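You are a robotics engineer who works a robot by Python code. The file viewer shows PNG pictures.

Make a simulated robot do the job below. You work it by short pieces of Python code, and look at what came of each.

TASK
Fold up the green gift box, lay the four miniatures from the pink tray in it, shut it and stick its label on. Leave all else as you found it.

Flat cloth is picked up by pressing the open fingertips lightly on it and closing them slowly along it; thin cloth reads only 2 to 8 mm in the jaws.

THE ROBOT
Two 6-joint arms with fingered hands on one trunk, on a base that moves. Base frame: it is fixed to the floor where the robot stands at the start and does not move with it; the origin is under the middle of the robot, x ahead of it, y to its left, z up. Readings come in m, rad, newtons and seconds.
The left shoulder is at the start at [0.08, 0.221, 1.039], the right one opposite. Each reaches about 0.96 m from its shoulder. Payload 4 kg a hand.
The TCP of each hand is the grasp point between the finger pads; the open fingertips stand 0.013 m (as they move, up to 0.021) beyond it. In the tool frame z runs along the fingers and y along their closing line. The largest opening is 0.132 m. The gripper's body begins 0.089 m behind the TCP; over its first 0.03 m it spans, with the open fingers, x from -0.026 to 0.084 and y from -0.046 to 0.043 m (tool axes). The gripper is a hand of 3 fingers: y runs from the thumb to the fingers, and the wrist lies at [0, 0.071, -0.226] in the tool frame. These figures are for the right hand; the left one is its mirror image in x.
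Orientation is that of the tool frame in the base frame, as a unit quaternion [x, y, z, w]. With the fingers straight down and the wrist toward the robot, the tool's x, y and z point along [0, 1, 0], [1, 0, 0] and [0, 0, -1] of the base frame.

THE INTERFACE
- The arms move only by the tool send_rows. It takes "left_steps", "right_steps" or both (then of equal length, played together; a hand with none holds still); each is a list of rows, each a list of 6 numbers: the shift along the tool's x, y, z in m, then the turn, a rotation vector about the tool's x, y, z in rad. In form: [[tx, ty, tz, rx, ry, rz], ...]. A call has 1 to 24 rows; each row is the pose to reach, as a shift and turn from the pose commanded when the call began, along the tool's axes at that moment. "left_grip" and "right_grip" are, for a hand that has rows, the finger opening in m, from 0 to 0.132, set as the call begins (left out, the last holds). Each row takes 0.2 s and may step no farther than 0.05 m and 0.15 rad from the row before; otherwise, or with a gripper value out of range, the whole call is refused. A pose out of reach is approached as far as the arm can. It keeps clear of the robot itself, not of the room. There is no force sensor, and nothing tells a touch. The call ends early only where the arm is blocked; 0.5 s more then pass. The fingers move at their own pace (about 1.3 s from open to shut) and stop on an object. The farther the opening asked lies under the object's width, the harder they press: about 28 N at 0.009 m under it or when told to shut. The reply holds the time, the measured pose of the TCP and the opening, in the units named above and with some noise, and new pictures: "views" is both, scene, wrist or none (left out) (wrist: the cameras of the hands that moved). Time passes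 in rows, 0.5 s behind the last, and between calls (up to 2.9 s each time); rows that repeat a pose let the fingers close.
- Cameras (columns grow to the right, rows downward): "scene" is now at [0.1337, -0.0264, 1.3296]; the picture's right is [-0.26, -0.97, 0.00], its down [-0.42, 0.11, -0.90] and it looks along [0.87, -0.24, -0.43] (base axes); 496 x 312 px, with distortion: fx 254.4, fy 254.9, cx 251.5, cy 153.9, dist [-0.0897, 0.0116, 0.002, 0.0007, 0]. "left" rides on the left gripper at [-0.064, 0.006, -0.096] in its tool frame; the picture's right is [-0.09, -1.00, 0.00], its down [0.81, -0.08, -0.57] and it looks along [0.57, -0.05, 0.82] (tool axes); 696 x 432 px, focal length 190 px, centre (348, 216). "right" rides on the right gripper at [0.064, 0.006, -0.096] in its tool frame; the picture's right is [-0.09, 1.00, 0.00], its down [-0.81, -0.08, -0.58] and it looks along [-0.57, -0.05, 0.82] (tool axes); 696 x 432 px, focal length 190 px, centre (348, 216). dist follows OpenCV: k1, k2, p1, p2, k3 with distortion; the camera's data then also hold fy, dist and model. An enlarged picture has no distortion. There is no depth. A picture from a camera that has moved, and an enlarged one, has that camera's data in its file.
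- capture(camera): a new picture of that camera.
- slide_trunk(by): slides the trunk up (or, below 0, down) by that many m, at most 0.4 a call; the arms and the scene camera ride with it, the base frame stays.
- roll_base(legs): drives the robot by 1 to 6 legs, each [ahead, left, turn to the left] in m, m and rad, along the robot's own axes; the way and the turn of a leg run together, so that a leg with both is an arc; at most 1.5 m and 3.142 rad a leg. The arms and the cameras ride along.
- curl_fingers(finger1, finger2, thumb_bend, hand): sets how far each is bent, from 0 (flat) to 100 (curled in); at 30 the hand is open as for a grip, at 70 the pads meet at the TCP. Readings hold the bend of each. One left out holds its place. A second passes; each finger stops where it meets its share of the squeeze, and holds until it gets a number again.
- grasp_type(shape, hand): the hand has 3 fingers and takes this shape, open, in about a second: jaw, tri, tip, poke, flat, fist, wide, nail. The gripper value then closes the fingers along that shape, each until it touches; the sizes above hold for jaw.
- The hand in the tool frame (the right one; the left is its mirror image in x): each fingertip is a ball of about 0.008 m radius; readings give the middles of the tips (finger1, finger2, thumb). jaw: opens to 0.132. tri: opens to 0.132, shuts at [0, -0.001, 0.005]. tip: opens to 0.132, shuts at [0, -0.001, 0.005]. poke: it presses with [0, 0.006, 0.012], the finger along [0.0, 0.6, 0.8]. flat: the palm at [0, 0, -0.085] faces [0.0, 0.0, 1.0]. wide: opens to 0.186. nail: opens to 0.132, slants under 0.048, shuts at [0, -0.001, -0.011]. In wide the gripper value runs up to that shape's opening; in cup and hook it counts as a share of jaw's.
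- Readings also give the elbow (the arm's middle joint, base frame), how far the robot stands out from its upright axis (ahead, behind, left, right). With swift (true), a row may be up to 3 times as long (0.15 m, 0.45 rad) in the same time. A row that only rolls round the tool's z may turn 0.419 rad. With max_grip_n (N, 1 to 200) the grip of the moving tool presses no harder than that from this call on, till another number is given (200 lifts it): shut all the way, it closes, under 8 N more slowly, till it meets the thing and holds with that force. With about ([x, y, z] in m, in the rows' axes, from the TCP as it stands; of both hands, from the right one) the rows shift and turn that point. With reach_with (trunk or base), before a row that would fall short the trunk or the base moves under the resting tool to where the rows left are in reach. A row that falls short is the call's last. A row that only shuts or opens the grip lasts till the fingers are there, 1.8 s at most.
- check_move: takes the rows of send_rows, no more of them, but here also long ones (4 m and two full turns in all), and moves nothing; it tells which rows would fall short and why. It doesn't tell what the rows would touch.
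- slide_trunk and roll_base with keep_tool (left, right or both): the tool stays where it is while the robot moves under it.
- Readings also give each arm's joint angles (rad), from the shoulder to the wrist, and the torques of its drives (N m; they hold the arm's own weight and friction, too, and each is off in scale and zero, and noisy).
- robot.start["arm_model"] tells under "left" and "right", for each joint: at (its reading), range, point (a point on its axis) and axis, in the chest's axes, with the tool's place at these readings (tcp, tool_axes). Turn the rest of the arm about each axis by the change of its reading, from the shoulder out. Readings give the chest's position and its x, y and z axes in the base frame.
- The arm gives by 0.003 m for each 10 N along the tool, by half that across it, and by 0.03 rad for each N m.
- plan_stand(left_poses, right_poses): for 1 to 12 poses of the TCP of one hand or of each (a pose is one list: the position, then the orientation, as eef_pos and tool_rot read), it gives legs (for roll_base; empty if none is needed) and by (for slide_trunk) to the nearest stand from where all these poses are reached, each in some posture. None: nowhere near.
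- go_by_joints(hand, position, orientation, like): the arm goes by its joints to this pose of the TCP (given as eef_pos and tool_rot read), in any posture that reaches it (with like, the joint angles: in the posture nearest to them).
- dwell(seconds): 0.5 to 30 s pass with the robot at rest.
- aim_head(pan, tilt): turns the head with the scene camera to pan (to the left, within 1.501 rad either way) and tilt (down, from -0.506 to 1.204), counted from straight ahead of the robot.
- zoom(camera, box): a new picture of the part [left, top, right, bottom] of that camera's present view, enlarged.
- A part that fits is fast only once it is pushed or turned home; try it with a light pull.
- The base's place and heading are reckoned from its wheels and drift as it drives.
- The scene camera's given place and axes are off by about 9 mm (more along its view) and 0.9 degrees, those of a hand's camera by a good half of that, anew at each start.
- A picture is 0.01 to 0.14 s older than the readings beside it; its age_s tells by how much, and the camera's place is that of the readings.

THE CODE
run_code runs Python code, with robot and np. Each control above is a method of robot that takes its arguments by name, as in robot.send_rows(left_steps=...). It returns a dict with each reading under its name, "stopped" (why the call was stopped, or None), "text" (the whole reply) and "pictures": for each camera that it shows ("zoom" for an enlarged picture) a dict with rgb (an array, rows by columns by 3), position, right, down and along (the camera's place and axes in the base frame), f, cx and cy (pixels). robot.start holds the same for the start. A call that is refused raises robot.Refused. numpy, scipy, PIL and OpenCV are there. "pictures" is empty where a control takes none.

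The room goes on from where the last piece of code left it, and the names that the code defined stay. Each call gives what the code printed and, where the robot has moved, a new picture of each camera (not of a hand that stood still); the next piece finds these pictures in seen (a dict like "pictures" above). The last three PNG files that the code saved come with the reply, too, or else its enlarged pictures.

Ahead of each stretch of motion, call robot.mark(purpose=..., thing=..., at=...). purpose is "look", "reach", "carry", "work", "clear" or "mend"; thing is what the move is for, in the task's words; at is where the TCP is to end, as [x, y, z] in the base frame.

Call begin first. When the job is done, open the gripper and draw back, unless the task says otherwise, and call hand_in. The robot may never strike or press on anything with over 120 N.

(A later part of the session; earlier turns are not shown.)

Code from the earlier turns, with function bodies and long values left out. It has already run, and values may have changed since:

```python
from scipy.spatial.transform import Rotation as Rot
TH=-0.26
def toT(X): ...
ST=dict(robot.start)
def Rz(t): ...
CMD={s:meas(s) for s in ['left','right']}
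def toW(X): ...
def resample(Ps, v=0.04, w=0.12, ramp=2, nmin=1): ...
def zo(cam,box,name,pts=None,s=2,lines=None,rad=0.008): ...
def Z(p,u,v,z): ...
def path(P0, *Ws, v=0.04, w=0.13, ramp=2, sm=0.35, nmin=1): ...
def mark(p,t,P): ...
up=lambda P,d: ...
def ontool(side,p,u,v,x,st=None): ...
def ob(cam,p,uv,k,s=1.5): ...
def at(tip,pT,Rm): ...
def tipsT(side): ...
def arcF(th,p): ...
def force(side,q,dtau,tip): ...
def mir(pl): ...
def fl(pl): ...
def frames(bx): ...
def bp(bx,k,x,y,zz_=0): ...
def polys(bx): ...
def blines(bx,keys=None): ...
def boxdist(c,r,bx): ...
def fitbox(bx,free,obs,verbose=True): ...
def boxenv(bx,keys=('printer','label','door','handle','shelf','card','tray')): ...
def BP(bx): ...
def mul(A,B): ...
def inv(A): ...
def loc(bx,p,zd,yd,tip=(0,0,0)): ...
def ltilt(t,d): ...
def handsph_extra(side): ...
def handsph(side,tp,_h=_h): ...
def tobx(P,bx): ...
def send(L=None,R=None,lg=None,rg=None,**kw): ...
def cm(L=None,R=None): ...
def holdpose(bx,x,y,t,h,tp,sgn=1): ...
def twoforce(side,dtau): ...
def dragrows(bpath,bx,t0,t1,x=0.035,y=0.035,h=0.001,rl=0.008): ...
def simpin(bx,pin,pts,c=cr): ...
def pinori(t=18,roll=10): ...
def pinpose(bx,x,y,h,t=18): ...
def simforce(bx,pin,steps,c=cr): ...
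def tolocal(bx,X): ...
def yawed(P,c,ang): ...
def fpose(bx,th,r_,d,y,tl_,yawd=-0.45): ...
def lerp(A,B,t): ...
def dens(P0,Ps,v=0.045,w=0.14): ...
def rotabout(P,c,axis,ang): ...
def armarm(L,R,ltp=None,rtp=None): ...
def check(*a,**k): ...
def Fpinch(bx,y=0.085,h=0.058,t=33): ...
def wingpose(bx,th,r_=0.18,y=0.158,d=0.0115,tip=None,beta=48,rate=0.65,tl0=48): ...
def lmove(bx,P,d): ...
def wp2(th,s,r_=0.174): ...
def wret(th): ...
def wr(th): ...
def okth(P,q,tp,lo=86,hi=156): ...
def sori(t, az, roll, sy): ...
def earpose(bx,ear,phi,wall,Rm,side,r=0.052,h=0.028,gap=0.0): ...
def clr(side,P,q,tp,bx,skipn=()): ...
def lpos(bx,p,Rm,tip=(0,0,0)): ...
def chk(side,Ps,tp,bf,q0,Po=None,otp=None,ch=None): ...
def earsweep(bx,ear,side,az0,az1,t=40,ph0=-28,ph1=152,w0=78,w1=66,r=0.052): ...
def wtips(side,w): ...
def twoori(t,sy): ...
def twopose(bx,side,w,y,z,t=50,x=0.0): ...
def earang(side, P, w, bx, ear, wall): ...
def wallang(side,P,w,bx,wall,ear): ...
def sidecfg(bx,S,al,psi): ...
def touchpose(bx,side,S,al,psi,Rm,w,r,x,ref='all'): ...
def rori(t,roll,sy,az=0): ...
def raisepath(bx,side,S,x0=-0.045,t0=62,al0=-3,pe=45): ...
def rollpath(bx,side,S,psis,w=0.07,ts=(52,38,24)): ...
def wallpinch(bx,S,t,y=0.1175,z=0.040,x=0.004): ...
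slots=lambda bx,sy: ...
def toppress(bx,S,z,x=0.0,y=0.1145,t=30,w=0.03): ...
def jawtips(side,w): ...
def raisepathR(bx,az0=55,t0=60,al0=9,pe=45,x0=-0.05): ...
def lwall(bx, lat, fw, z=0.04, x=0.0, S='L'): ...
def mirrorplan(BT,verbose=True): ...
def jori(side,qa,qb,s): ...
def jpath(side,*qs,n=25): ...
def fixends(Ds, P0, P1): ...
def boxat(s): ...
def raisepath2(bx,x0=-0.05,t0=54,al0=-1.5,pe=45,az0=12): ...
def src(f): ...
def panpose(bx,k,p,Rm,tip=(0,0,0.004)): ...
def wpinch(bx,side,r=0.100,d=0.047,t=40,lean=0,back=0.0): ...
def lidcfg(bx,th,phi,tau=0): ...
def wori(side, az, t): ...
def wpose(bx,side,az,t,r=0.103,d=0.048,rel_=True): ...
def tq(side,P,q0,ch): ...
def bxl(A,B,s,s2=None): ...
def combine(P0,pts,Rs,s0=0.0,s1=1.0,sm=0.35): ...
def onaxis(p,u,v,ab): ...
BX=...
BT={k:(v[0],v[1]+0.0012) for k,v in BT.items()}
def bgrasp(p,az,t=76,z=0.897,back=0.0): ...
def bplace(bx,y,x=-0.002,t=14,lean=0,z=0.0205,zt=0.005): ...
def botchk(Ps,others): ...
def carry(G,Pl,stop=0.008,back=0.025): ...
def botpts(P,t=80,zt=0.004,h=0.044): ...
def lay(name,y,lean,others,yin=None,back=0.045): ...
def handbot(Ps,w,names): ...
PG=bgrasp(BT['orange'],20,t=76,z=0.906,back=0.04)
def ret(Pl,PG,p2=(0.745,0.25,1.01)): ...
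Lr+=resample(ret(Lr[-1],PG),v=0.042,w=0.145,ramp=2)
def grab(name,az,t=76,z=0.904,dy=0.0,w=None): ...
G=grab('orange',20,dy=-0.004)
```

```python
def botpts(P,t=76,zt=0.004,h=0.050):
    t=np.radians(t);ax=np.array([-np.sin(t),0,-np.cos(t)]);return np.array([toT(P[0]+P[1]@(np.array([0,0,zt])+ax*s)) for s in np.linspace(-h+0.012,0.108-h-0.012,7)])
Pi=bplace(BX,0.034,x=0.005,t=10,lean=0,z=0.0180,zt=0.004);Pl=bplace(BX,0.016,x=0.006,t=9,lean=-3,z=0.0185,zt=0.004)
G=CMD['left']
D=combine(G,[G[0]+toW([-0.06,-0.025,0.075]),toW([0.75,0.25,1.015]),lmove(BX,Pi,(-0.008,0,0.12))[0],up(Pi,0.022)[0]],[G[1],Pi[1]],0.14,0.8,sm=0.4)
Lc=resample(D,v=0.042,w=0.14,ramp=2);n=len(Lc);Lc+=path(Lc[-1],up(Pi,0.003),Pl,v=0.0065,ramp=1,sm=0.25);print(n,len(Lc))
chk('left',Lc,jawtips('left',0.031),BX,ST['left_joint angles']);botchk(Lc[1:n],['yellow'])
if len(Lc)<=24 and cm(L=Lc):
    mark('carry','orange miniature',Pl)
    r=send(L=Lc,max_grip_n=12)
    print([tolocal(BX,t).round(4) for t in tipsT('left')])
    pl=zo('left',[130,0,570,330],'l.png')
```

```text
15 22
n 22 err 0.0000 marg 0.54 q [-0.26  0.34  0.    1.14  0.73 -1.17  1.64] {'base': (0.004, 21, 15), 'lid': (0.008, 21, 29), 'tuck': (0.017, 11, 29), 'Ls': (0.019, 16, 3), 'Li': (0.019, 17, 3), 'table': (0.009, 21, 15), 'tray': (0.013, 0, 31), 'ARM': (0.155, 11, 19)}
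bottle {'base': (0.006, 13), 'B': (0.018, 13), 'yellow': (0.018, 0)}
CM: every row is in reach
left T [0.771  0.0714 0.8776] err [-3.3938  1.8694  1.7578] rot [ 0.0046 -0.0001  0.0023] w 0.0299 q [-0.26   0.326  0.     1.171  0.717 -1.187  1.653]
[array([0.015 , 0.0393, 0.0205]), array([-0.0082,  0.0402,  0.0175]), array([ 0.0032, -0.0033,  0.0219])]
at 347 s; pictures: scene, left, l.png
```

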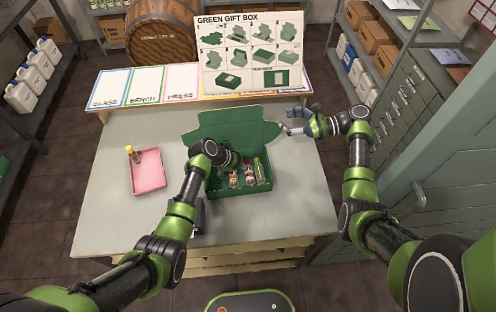

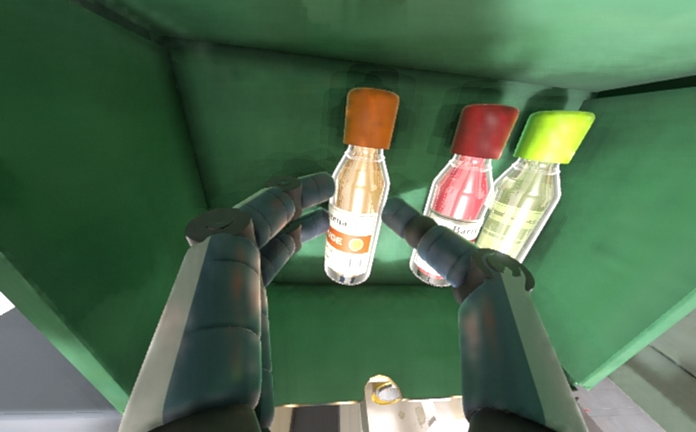

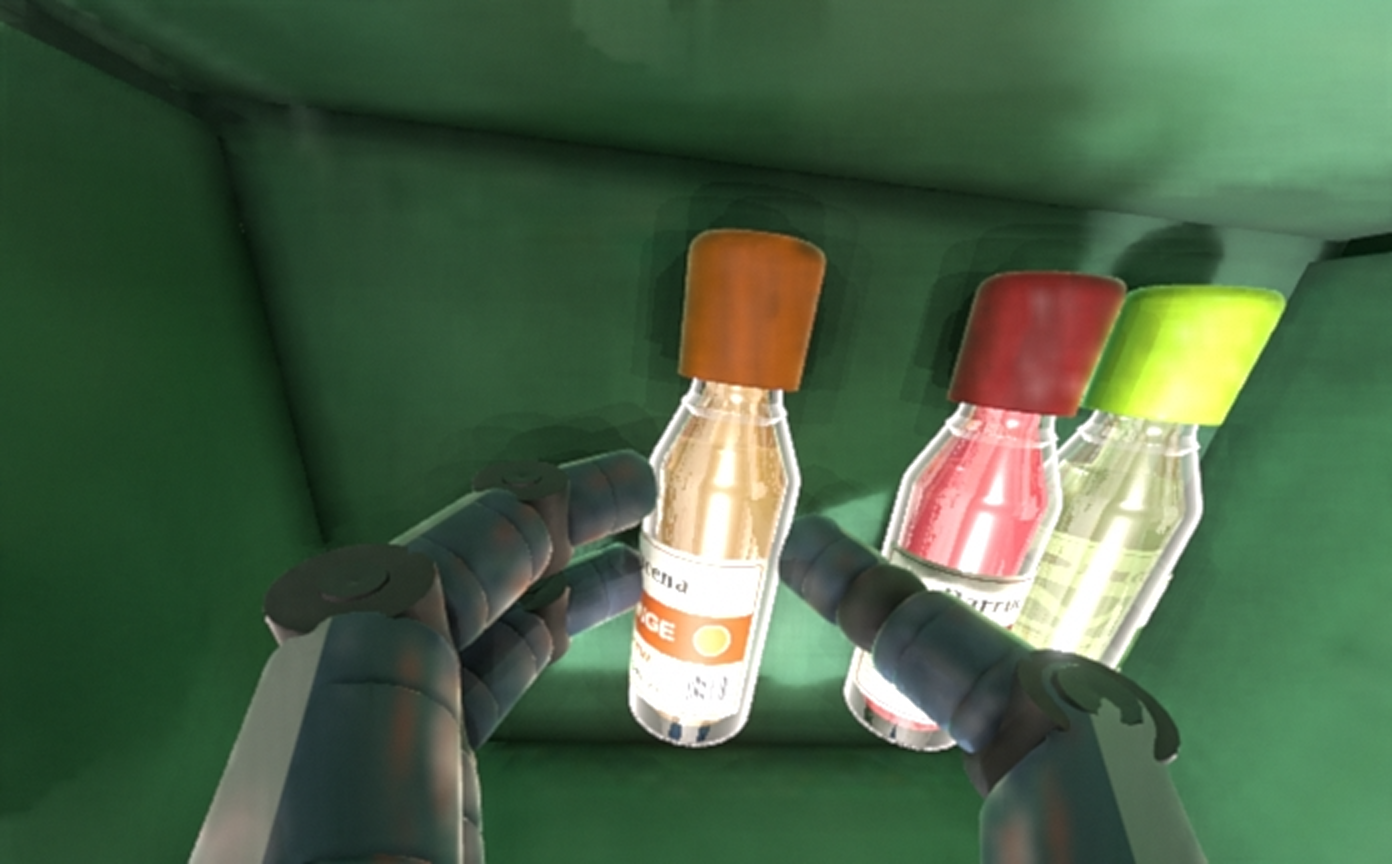

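```python
for k,uv in (('orange',(752,312)),('red',(1035,346)),('green',(1182,357))): print(k,tolocal(BX,Z(pl,*uv,BX['z']+0.0175)).round(4))
print('corner',tolocal(BX,Z(pl,1308,263,BX['z'])).round(4),tolocal(BX,Z(pl,220,128,BX['z'])).round(4))
P1=lmove(BX,CMD['left'],(0,-0.011,0))
mark('carry','orange miniature',P1)
send(L=path(CMD['left'],P1,v=0.005,ramp=1))
BT['yellow']=(0.873,0.4612)
PG=bgrasp(BT['yellow'],14,t=76,z=0.905,back=0.04);G=bgrasp(BT['yellow'],14,t=76,z=0.904,back=-0.002)
Lr=[CMD['left']]*2+[lmove(BX,CMD['left'],(0,0.001,0.002))];Lr+=resample(ret(Lr[-1],PG,(0.75,0.27,1.01)),v=0.042,w=0.145,ramp=2);print(len(Lr))
chk('left',Lr[4:]+[G],jawtips('left',0.044),BX,ST['left_joint angles']);print(handbot(Lr,0.044,['yellow']))
if len(Lr)<=24 and cm(L=Lr+[G]):
    mark('reach','yellow miniature',PG)
    r=send(L=Lr,lg=0.043,max_grip_n=16)
    ps=zo('scene',[190,130,290,210],'s.png',lines=blines(BX,['base']))
    pl=zo('left',[200,40,500,310],'l.png',pts=[toW([*BT[k],z]) for k in ('yellow',) for z in (0.965,0.906,0.857)],rad=0.003)
```

```text
orange [0.0505 0.0155 0.0175]
red [ 0.0498 -0.0436  0.0175]
green [ 0.0506 -0.0766  0.0175]
corner [ 0.0728 -0.1144  0.    ] [0.0718 0.1158 0.    ]
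left T [0.7709 0.0595 0.8789] err [-3.9257  0.948   3.0578] rot [ 0.0046 -0.0001  0.0023] w 0.0299 q [-0.283  0.339  0.     1.154  0.714 -1.168  1.667]
18
n 15 err 0.0000 marg 0.59 q [ 0.47  0.33  0.    0.72  1.73 -0.93 -0.35] {'lid': (0.011, 0, 29), 'tuck': (0.016, 1, 29), 'tray': (0.003, 14, 31), 'ARM': (0.136, 1, 18)}
{'yellow': 0.019}
CM: every row is in reach
left T [0.8287 0.4527 0.9182] err [-3.8583  1.6425  2.7974] rot [ 0.0014 -0.0034  0.0041] w 0.0419 q [ 0.499  0.141  0.     1.035  1.634 -0.941 -0.202]
at 354 s; pictures: scene, left, s.png, l.png
```

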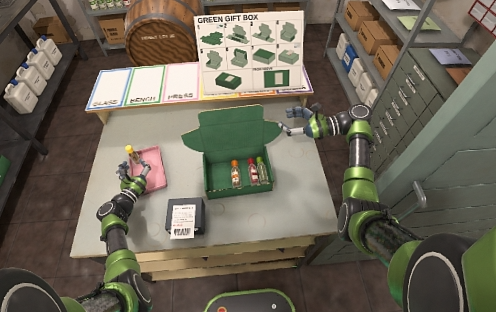

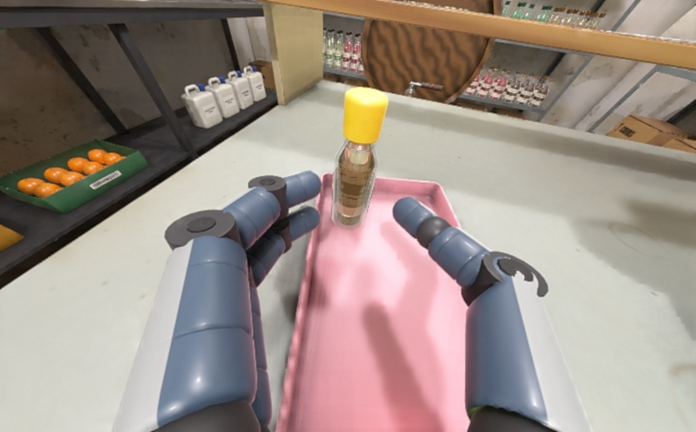

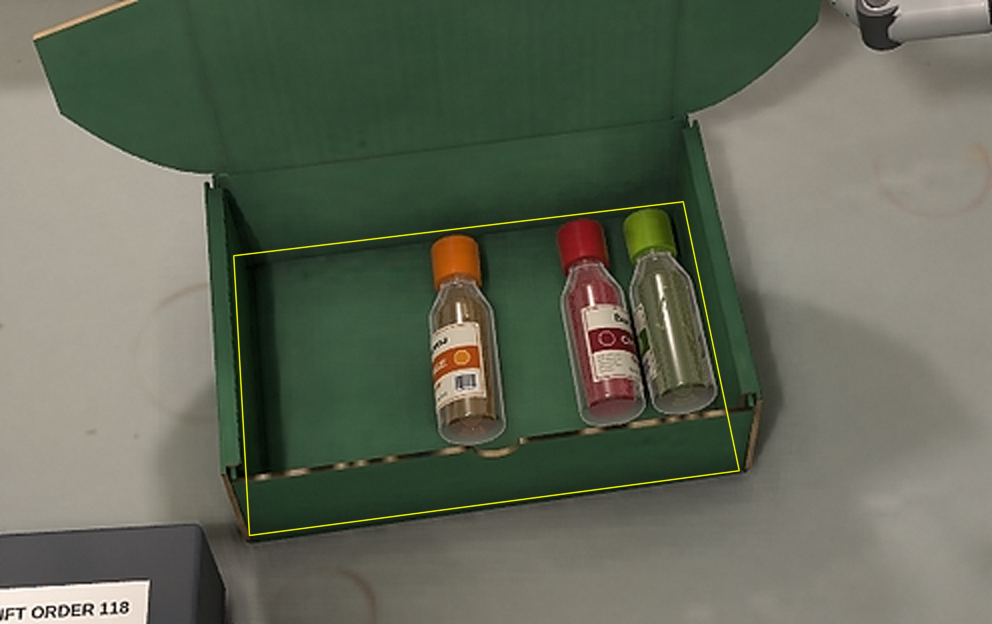

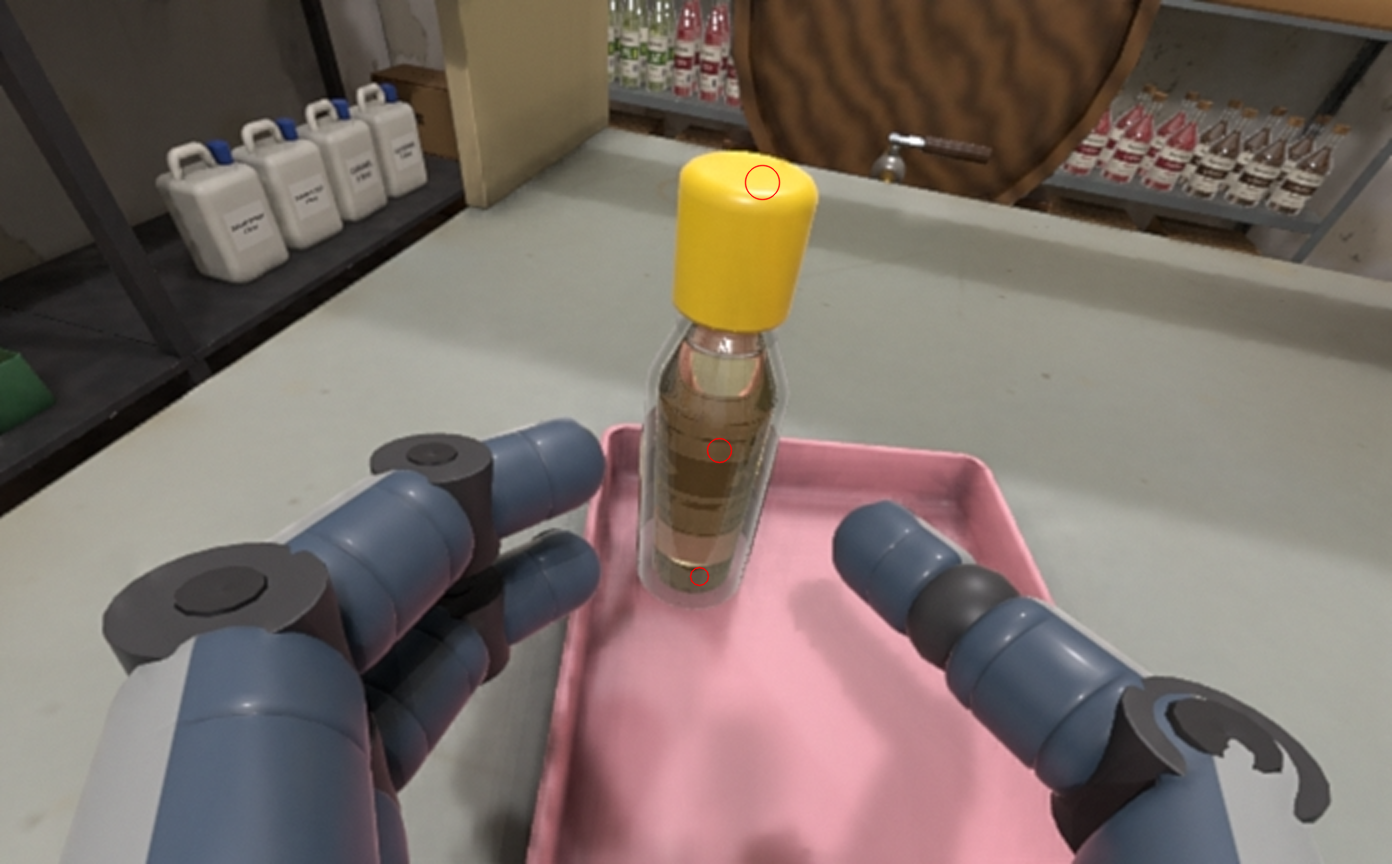

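```python
for k,uv in (('orange',(456,258)),('red',(583,243)),('green',(649,233))): print(k,tolocal(BX,Z(ps,*uv,BX['z']+0.0175)).round(4))
G=grab('yellow',14,dy=-0.0005,w=0.052)
Pl=bplace(BX,0.059,x=0.006,t=9,lean=13,z=0.0185,zt=0.004)
D=combine(G,[G[0]+toW([-0.06,-0.025,0.075]),toW([0.75,0.27,1.015]),lmove(BX,Pl,(-0.008,0,0.12))[0],up(Pl,0.022)[0]],[G[1],Pl[1]],0.14,0.8,sm=0.4)
Lc=resample(D,v=0.042,w=0.14,ramp=2);n=len(Lc);Lc+=path(Lc[-1],Pl,v=0.005,ramp=1);print(n,len(Lc))
chk('left',Lc,jawtips('left',0.031),BX,ST['left_joint angles']);botchk(Lc[1:n],[])
chk('left',[Pl],jawtips('left',0.042),BX,[-0.4,0.3,0,1,0.7,-1,1.5])
```

```text
orange [0.0512 0.0047 0.0175]
red [ 0.051  -0.062   0.0175]
green [ 0.0522 -0.0972  0.0175]
left T [0.8679 0.4624 0.9053] err [-4.2734  1.8817  1.0581] rot [-0.0014 -0.0033  0.0044] w 0.0513 q [ 0.476  0.3    0.     0.773  1.721 -0.93  -0.332]
left T [0.8679 0.4624 0.9054] err [-4.2734  1.8817  1.1581] rot [-0.0002 -0.0018  0.0028] w 0.0299 q [ 0.476  0.3    0.     0.773  1.719 -0.93  -0.33 ]
[61.0, 62.0, 61.0] [[-0.0121, 0.0231, 0.0049], [0.0125, 0.0214, 0.0049], [0.0, -0.0209, 0.0029]]
15 21
n 21 err 0.0000 marg 0.44 q [-0.3   0.36  0.    1.16  0.42 -1.25  1.77] {'base': (0.003, 20, 23), 'eFL': (0.009, 20, 11), 'eBL': (0.012, 20, 3), 'lid': (0.008, 20, 29), 'tuck': (0.014, 11, 29), 'L': (0.011, 20, 11), 'Ls': (0.004, 16, 11), 'Li': (0.004, 16, 11), 'table': (0.007, 20, 23), 'tray': (0.014, 0, 31), 'ARM': (0.157, 12, 24)}
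bottle {'base': (0.008, 13), 'B': (0.017, 13), 'lid': (0.019, 12)}
n 1 err 0.0000 marg 0.76 q [-0.3   0.36  0.    1.16  0.42 -1.25  1.77] {'base': (0.002, 0, 23), 'eFL': (0.007, 0, 11), 'eBL': (0.01, 0, 3), 'lid': (0.008, 0, 29), 'L': (0.008, 0, 11), 'Ls': (0.003, 0, 3), 'Li': (0.001, 0, 11), 'table': (0.006, 0, 23), 'ARM': (0.17, 0, 26)}
at 357 s; pictures: scene, left
```

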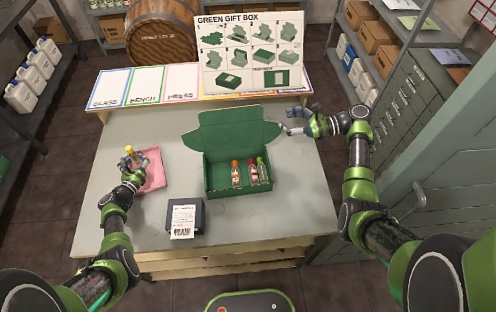

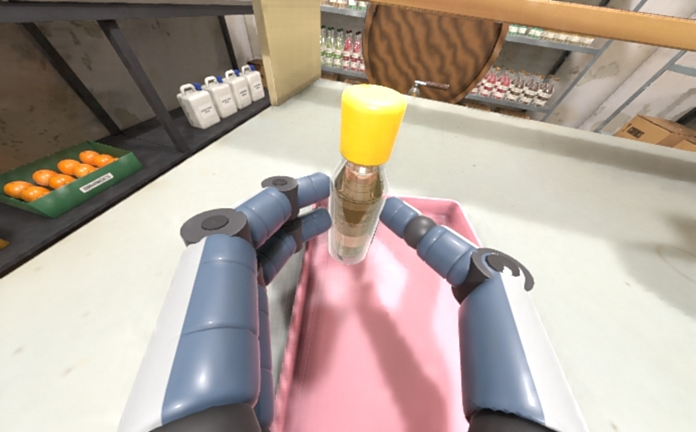

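```python
if cm(L=Lc):
    mark('carry','yellow miniature',Pl)
    r=send(L=Lc,max_grip_n=12)
    print([tolocal(BX,t).round(4) for t in tipsT('left')])
    pl=zo('left',[130,0,570,330],'l.png');pr=zo('right',[170,170,370,330],'r.png')
```

```text
CM: every row is in reach
left T [0.77   0.1103 0.8854] err [-2.4407 -1.1241  9.6537] rot [ 0.0031 -0.0058  0.0062] w 0.0241 q [-0.307  0.346  0.     1.204  0.408 -1.271  1.789]
[array([0.0155, 0.0772, 0.0353]), array([-0.0091,  0.0768,  0.0308]), array([0.0036, 0.0437, 0.027 ])]
at 362 s; pictures: scene, left, l.png, r.png
```

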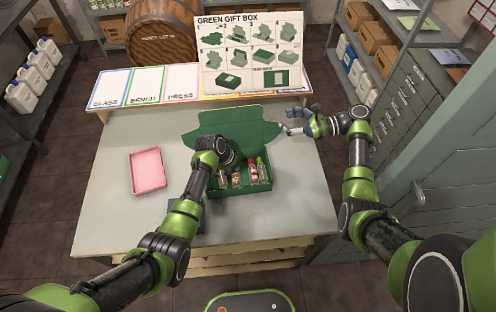

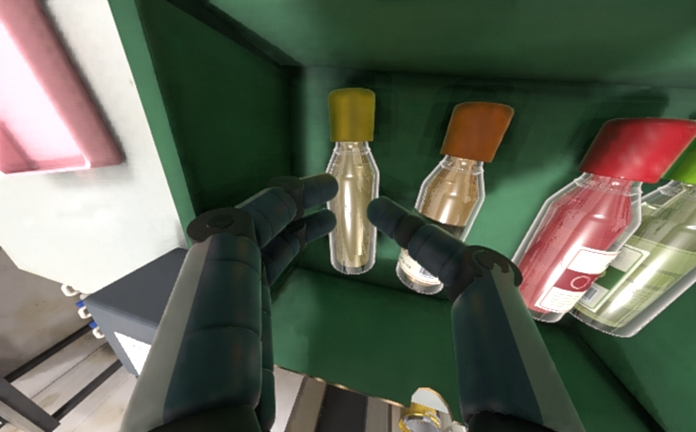

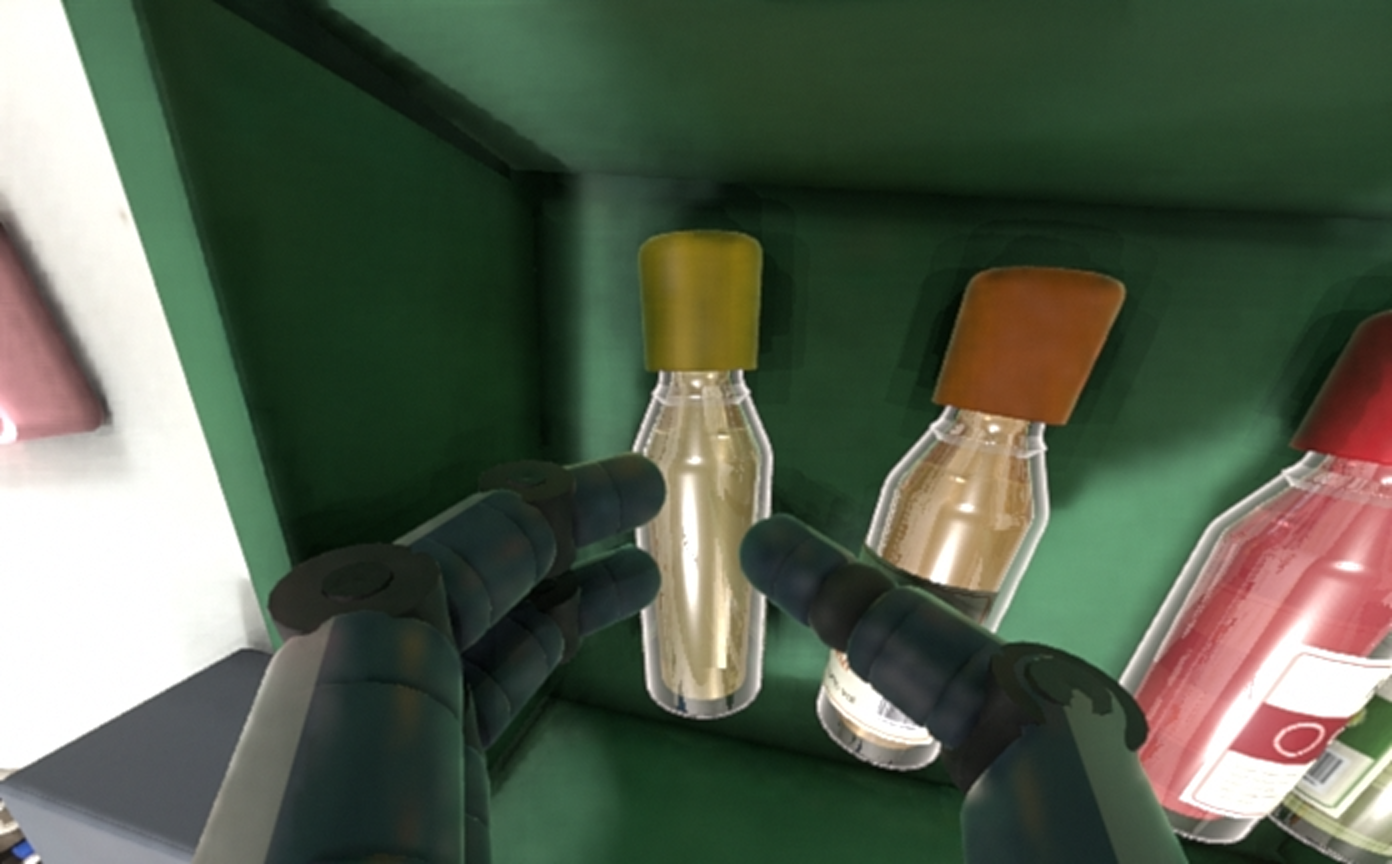

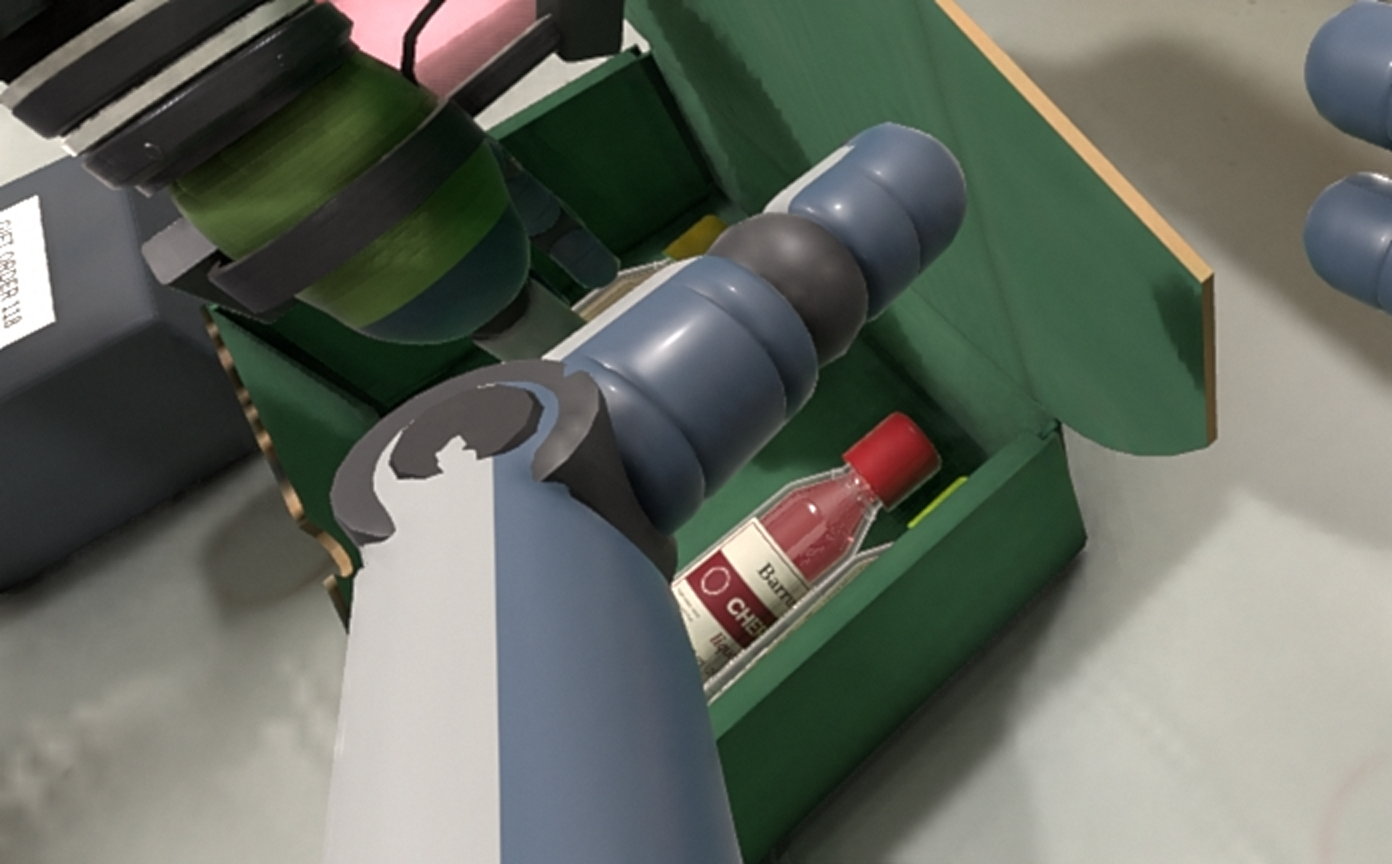

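```python
for k,uv in (('yellow',(700,302)),('orange',(1030,346))): print(k,tolocal(BX,Z(pl,*uv,BX['z']+0.0175)).round(4))
def thumbroll(y,z,x=-0.008,t=22,lean=-15,w=0.03):
    zd,yd=ltilt(t,(1,0));Rm=Rot.from_rotvec([np.radians(lean),0,0]).as_matrix()@np.c_[np.cross(yd,zd),yd,zd]
    return lpos(BX,(x,y,z),Rm,tip=jawtips('left',w)[2])
for le in (-12,-16,-20):
    chk('left',[thumbroll(-0.102,0.042,lean=le)],jawtips('left',0.03),BX,[-0.4,0.3,0,1.2,0.5,-1.3,0.3])
L0=CMD['left'];T1=thumbroll(-0.100,0.058,lean=-18)
D=combine(L0,[lmove(BX,L0,(-0.006,-0.004,0.105))[0],lmove(BX,T1,(-0.012,0.012,0.06))[0],T1[0]],[L0[1],T1[1]],0.2,0.85,sm=0.4)
Lr=resample(D,v=0.03,w=0.14,ramp=2);print(len(Lr))
chk('left',Lr,jawtips('left',0.03),BX,ST['left_joint angles']);cm(L=Lr)
```

```text
yellow [0.0526 0.0685 0.0175]
orange [0.0508 0.0032 0.0175]
n 1 err 0.0000 marg 0.41 q [-0.49  0.63  0.    0.8   0.34 -1.6   0.49] {'eFR': (0.008, 0, 23), 'eBR': (-0.001, 0, 7), 'R': (0.001, 0, 7), 'Rs': (0.0, 0, 6), 'Ri': (-0.006, 0, 7), 'ARM': (0.059, 0, 34)}
n 1 err 0.0000 marg 0.42 q [-0.47  0.59  0.    0.84  0.39 -1.59  0.45] {'eFR': (0.008, 0, 23), 'eBR': (0.001, 0, 7), 'R': (0.002, 0, 7), 'Rs': (0.001, 0, 6), 'Ri': (-0.004, 0, 7), 'ARM': (0.062, 0, 29)}
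n 1 err 0.0000 marg 0.43 q [-0.44  0.57  0.    0.88  0.45 -1.58  0.4 ] {'eFR': (0.008, 0, 23), 'eBR': (0.002, 0, 7), 'R': (0.003, 0, 7), 'Rs': (0.003, 0, 6), 'Ri': (-0.003, 0, 7), 'ARM': (0.064, 0, 29)}
16
n 16 err 0.0000 marg 0.22 q [-0.45  0.56  0.    0.94  0.42 -1.64  0.45] {'base': (0.013, 0, 23), 'eFL': (0.013, 0, 11), 'eFR': (0.01, 15, 23), 'eBL': (0.017, 0, 3), 'eBR': (0.004, 15, 7), 'lid': (0.008, 0, 29), 'L': (0.011, 0, 11), 'Ls': (0.005, 0, 11), 'Li': (0.005, 0, 11), 'R': (0.005, 15, 7), 'Rs': (-0.001, 15, 7), 'Ri': (-0.002, 15, 7), 'table': (0.017, 0, 23), 'ARM': (0.036, 12, 29)}
CM: every row is in reach
at 362 s; pictures: scene
```

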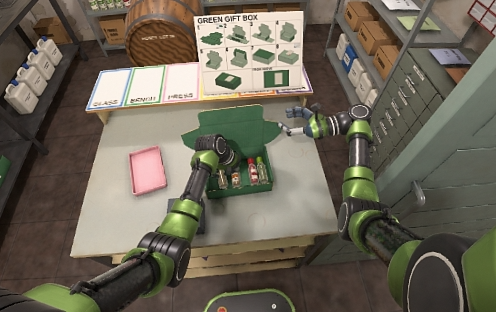

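```python
def thumbroll(y,z,x=-0.008,t=24,lean=-20,yaw=12,w=0.03):
    zd,yd=ltilt(t,(1,0));Rm=Rz(np.radians(yaw))@Rot.from_rotvec([np.radians(lean),0,0]).as_matrix()@np.c_[np.cross(yd,zd),yd,zd]
    return lpos(BX,(x,y,z),Rm,tip=jawtips('left',w)[2])
for le,yw in ((-20,8),(-20,12),(-24,12)):
    chk('left',[thumbroll(-0.100,0.042,lean=le,yaw=yw)],jawtips('left',0.03),BX,[-0.4,0.3,0,1.2,0.5,-1.3,0.3])
T1=thumbroll(-0.099,0.056)
print([tolocal(BX,toT(T1[0]+T1[1]@np.array(t))).round(3) for t in jawtips('left',0.03)])
D=combine(L0,[lmove(BX,L0,(-0.006,-0.004,0.105))[0],lmove(BX,T1,(-0.012,0.014,0.06))[0],T1[0]],[L0[1],T1[1]],0.2,0.85,sm=0.4)
Lr=resample(D,v=0.03,w=0.14,ramp=2);print(len(Lr))
chk('left',Lr,jawtips('left',0.03),BX,ST['left_joint angles'])
mark('mend','green miniature',T1)
r=send(L=Lr,lg=0.03)
print([tolocal(BX,t).round(4) for t in tipsT('left')])
pl=zo('left',[130,0,570,330],'l.png');ps=zo('scene',[190,130,290,210],'s.png',lines=blines(BX,['base']))
```

```text
n 1 err 0.0000 marg 0.49 q [-0.46  0.49  0.    0.99  0.45 -1.52  0.57] {'eFR': (0.01, 0, 23), 'eBR': (0.011, 0, 7), 'R': (0.011, 0, 23), 'Rs': (0.009, 0, 19), 'Ri': (0.005, 0, 23), 'ARM': (0.065, 0, 29)}
n 1 err 0.0000 marg 0.51 q [-0.47  0.48  0.    1.02  0.45 -1.5   0.64] {'eFR': (0.008, 0, 19), 'eBR': (0.014, 0, 7), 'R': (0.01, 0, 19), 'Rs': (0.007, 0, 19), 'Ri': (0.003, 0, 19), 'ARM': (0.064, 0, 29)}
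n 1 err 0.0000 marg 0.54 q [-0.44  0.45  0.    1.05  0.5  -1.47  0.6 ] {'eFR': (0.01, 0, 23), 'eBR': (0.015, 0, 7), 'R': (0.011, 0, 23), 'Rs': (0.009, 0, 19), 'Ri': (0.004, 0, 23), 'ARM': (0.068, 0, 29)}
[array([ 0.035, -0.095,  0.077]), array([ 0.031, -0.073,  0.069]), array([-0.008, -0.099,  0.056])]
15
n 15 err 0.0000 marg 0.32 q [-0.46  0.47  0.    1.08  0.45 -1.54  0.66] {'base': (0.013, 0, 23), 'eFL': (0.013, 0, 11), 'eFR': (0.011, 14, 23), 'eBL': (0.016, 0, 3), 'eBR': (0.015, 14, 7), 'lid': (0.008, 0, 29), 'L': (0.011, 0, 11), 'Ls': (0.005, 0, 11), 'Li': (0.005, 0, 11), 'R': (0.011, 14, 19), 'Rs': (0.005, 14, 19), 'Ri': (0.005, 14, 19), 'table': (0.017, 0, 23), 'ARM': (0.039, 11, 29)}
left T [ 0.7822 -0.0359  0.923 ] err [-2.4176  0.703   0.9964] rot [ 0.0006 -0.0036  0.005 ] w 0.0298 q [-0.469  0.442  0.     1.134  0.44  -1.557  0.677]
[array([ 0.0323, -0.0938,  0.0787]), array([ 0.0284, -0.0725,  0.0704]), array([-0.0106, -0.0992,  0.0573])]
at 366 s; pictures: scene, left, l.png, s.png
```

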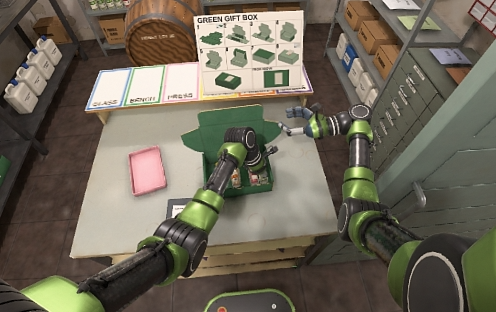

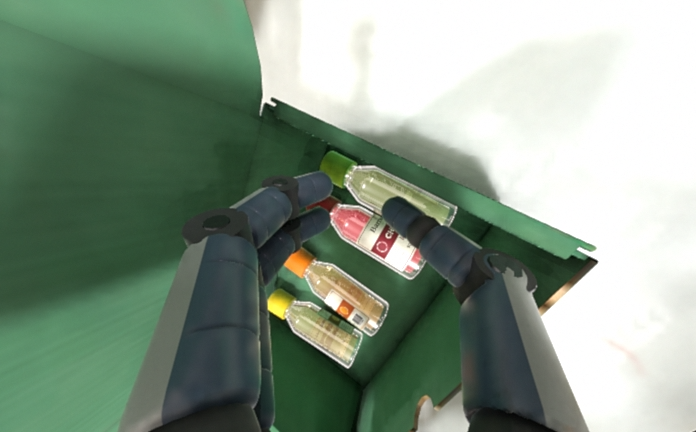

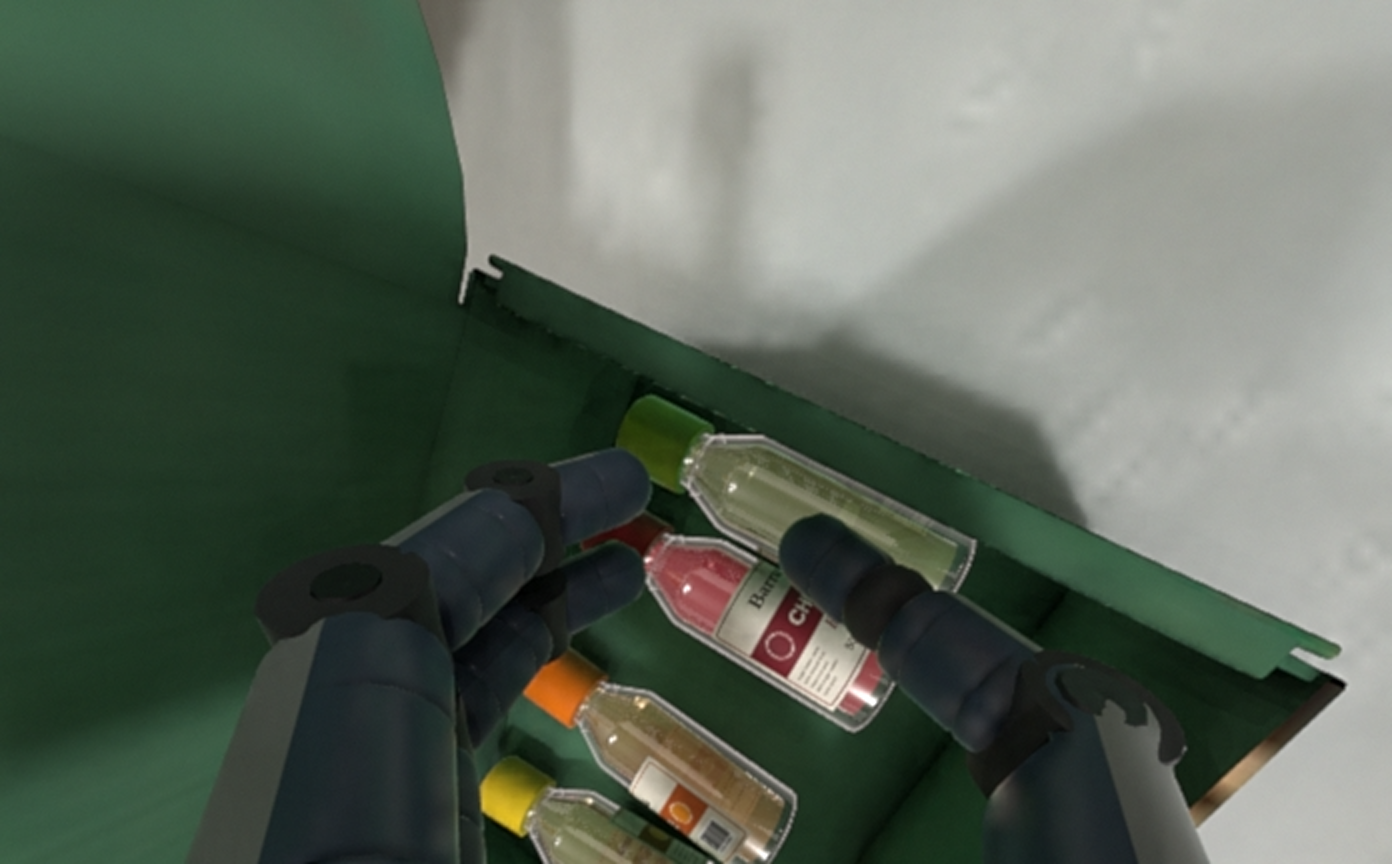

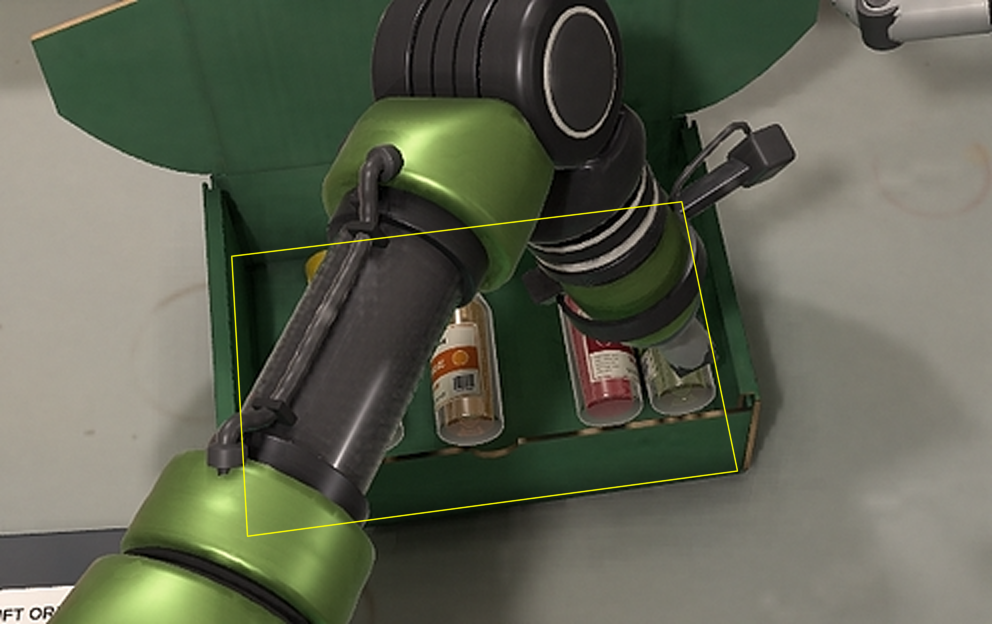

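```python
W=[thumbroll(y,z) for y,z in ((-0.1015,0.0395),(-0.092,0.040),(-0.078,0.0388),(-0.064,0.0365))]
Lr=path(CMD['left'],W[0],v=0.008,ramp=1)+path(W[0],*W[1:],v=0.005,ramp=1,sm=0.2);print(len(Lr))
mark('mend','green miniature',W[-1])
r=send(L=Lr)
print([tolocal(BX,t).round(4) for t in tipsT('left')])
pl=zo('left',[130,0,570,330],'l.png');ps=zo('scene',[190,130,290,210],'s.png',lines=blines(BX,['base']))
```

```text
13
left T [0.7793 0.0007 0.9042] err [-3.7527  2.3215  1.6964] rot [ 0.0006 -0.0036  0.005 ] w 0.0303 q [-0.41   0.396  0.     1.148  0.44  -1.553  0.611]
[array([ 0.031 , -0.0571,  0.0599]), array([ 0.0271, -0.0358,  0.0516]), array([-0.0119, -0.0625,  0.0385])]
at 369 s; pictures: scene, left, l.png, s.png
```

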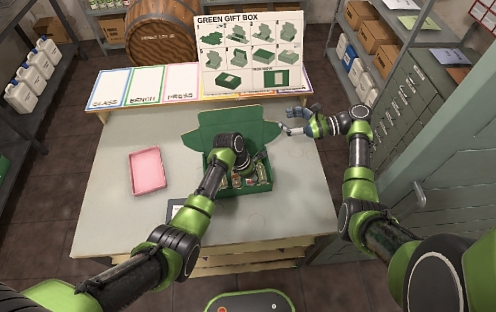

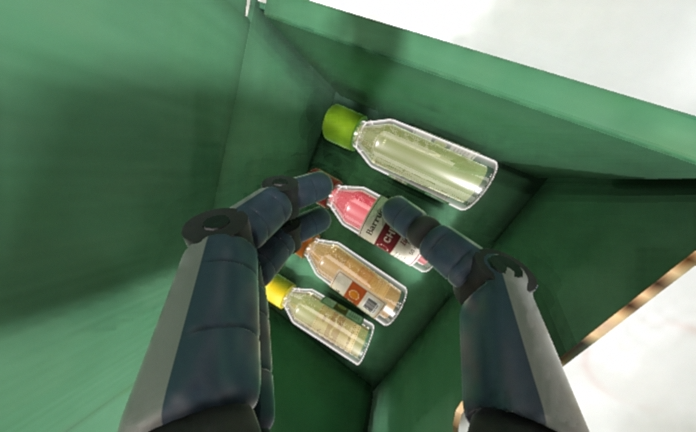

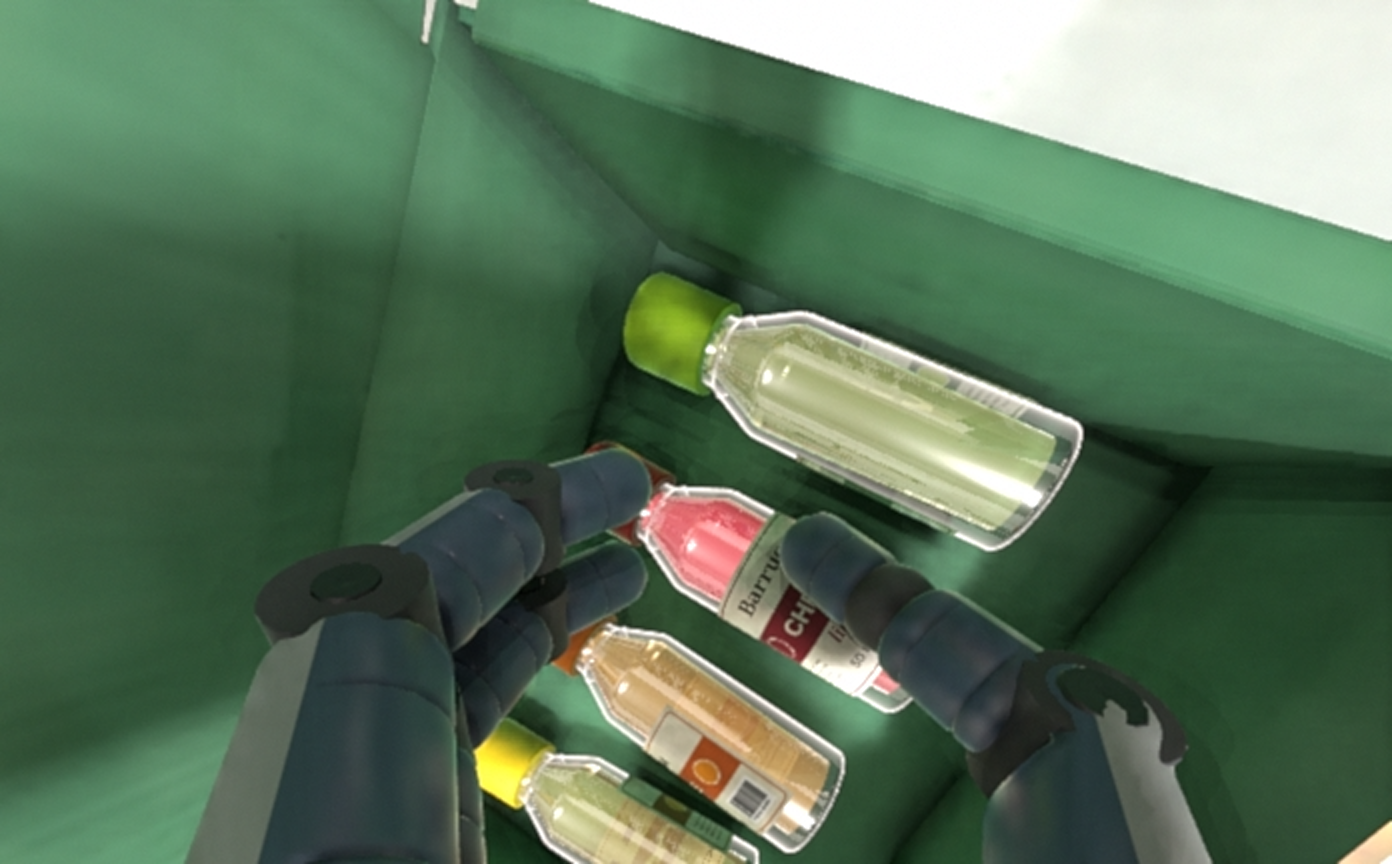

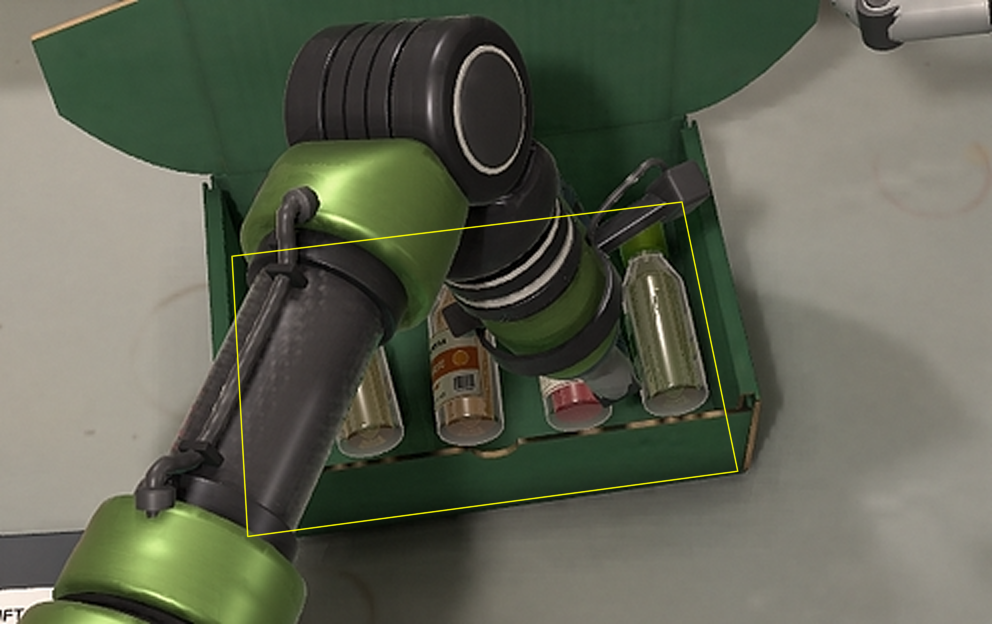

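```python
W=[thumbroll(y,z) for y,z in ((-0.070,0.054),(-0.1015,0.056),(-0.1015,0.0355),(-0.090,0.0365),(-0.078,0.0355),(-0.066,0.0335))]
Lr=path(CMD['left'],W[0],W[1],W[2],v=0.012,ramp=1,sm=0.3)+path(W[2],*W[3:],v=0.005,ramp=1,sm=0.2);print(len(Lr))
r=send(L=Lr)
print([tolocal(BX,t).round(4) for t in tipsT('left')])
pl=zo('left',[130,0,570,330],'l.png');ps=zo('scene',[190,130,290,210],'s.png',lines=blines(BX,['base']))
```

```text
16
left T [ 0.7804 -0.0027  0.9056] err [-2.7492  0.9886  6.0964] rot [-0.002  -0.0043  0.0031] w 0.0306 q [-0.414  0.401  0.     1.141  0.442 -1.548  0.613]
[array([ 0.032 , -0.0605,  0.0614]), array([ 0.0281, -0.0392,  0.053 ]), array([-0.0112, -0.0653,  0.0386])]
at 373 s; pictures: scene, l.png, s.png
```

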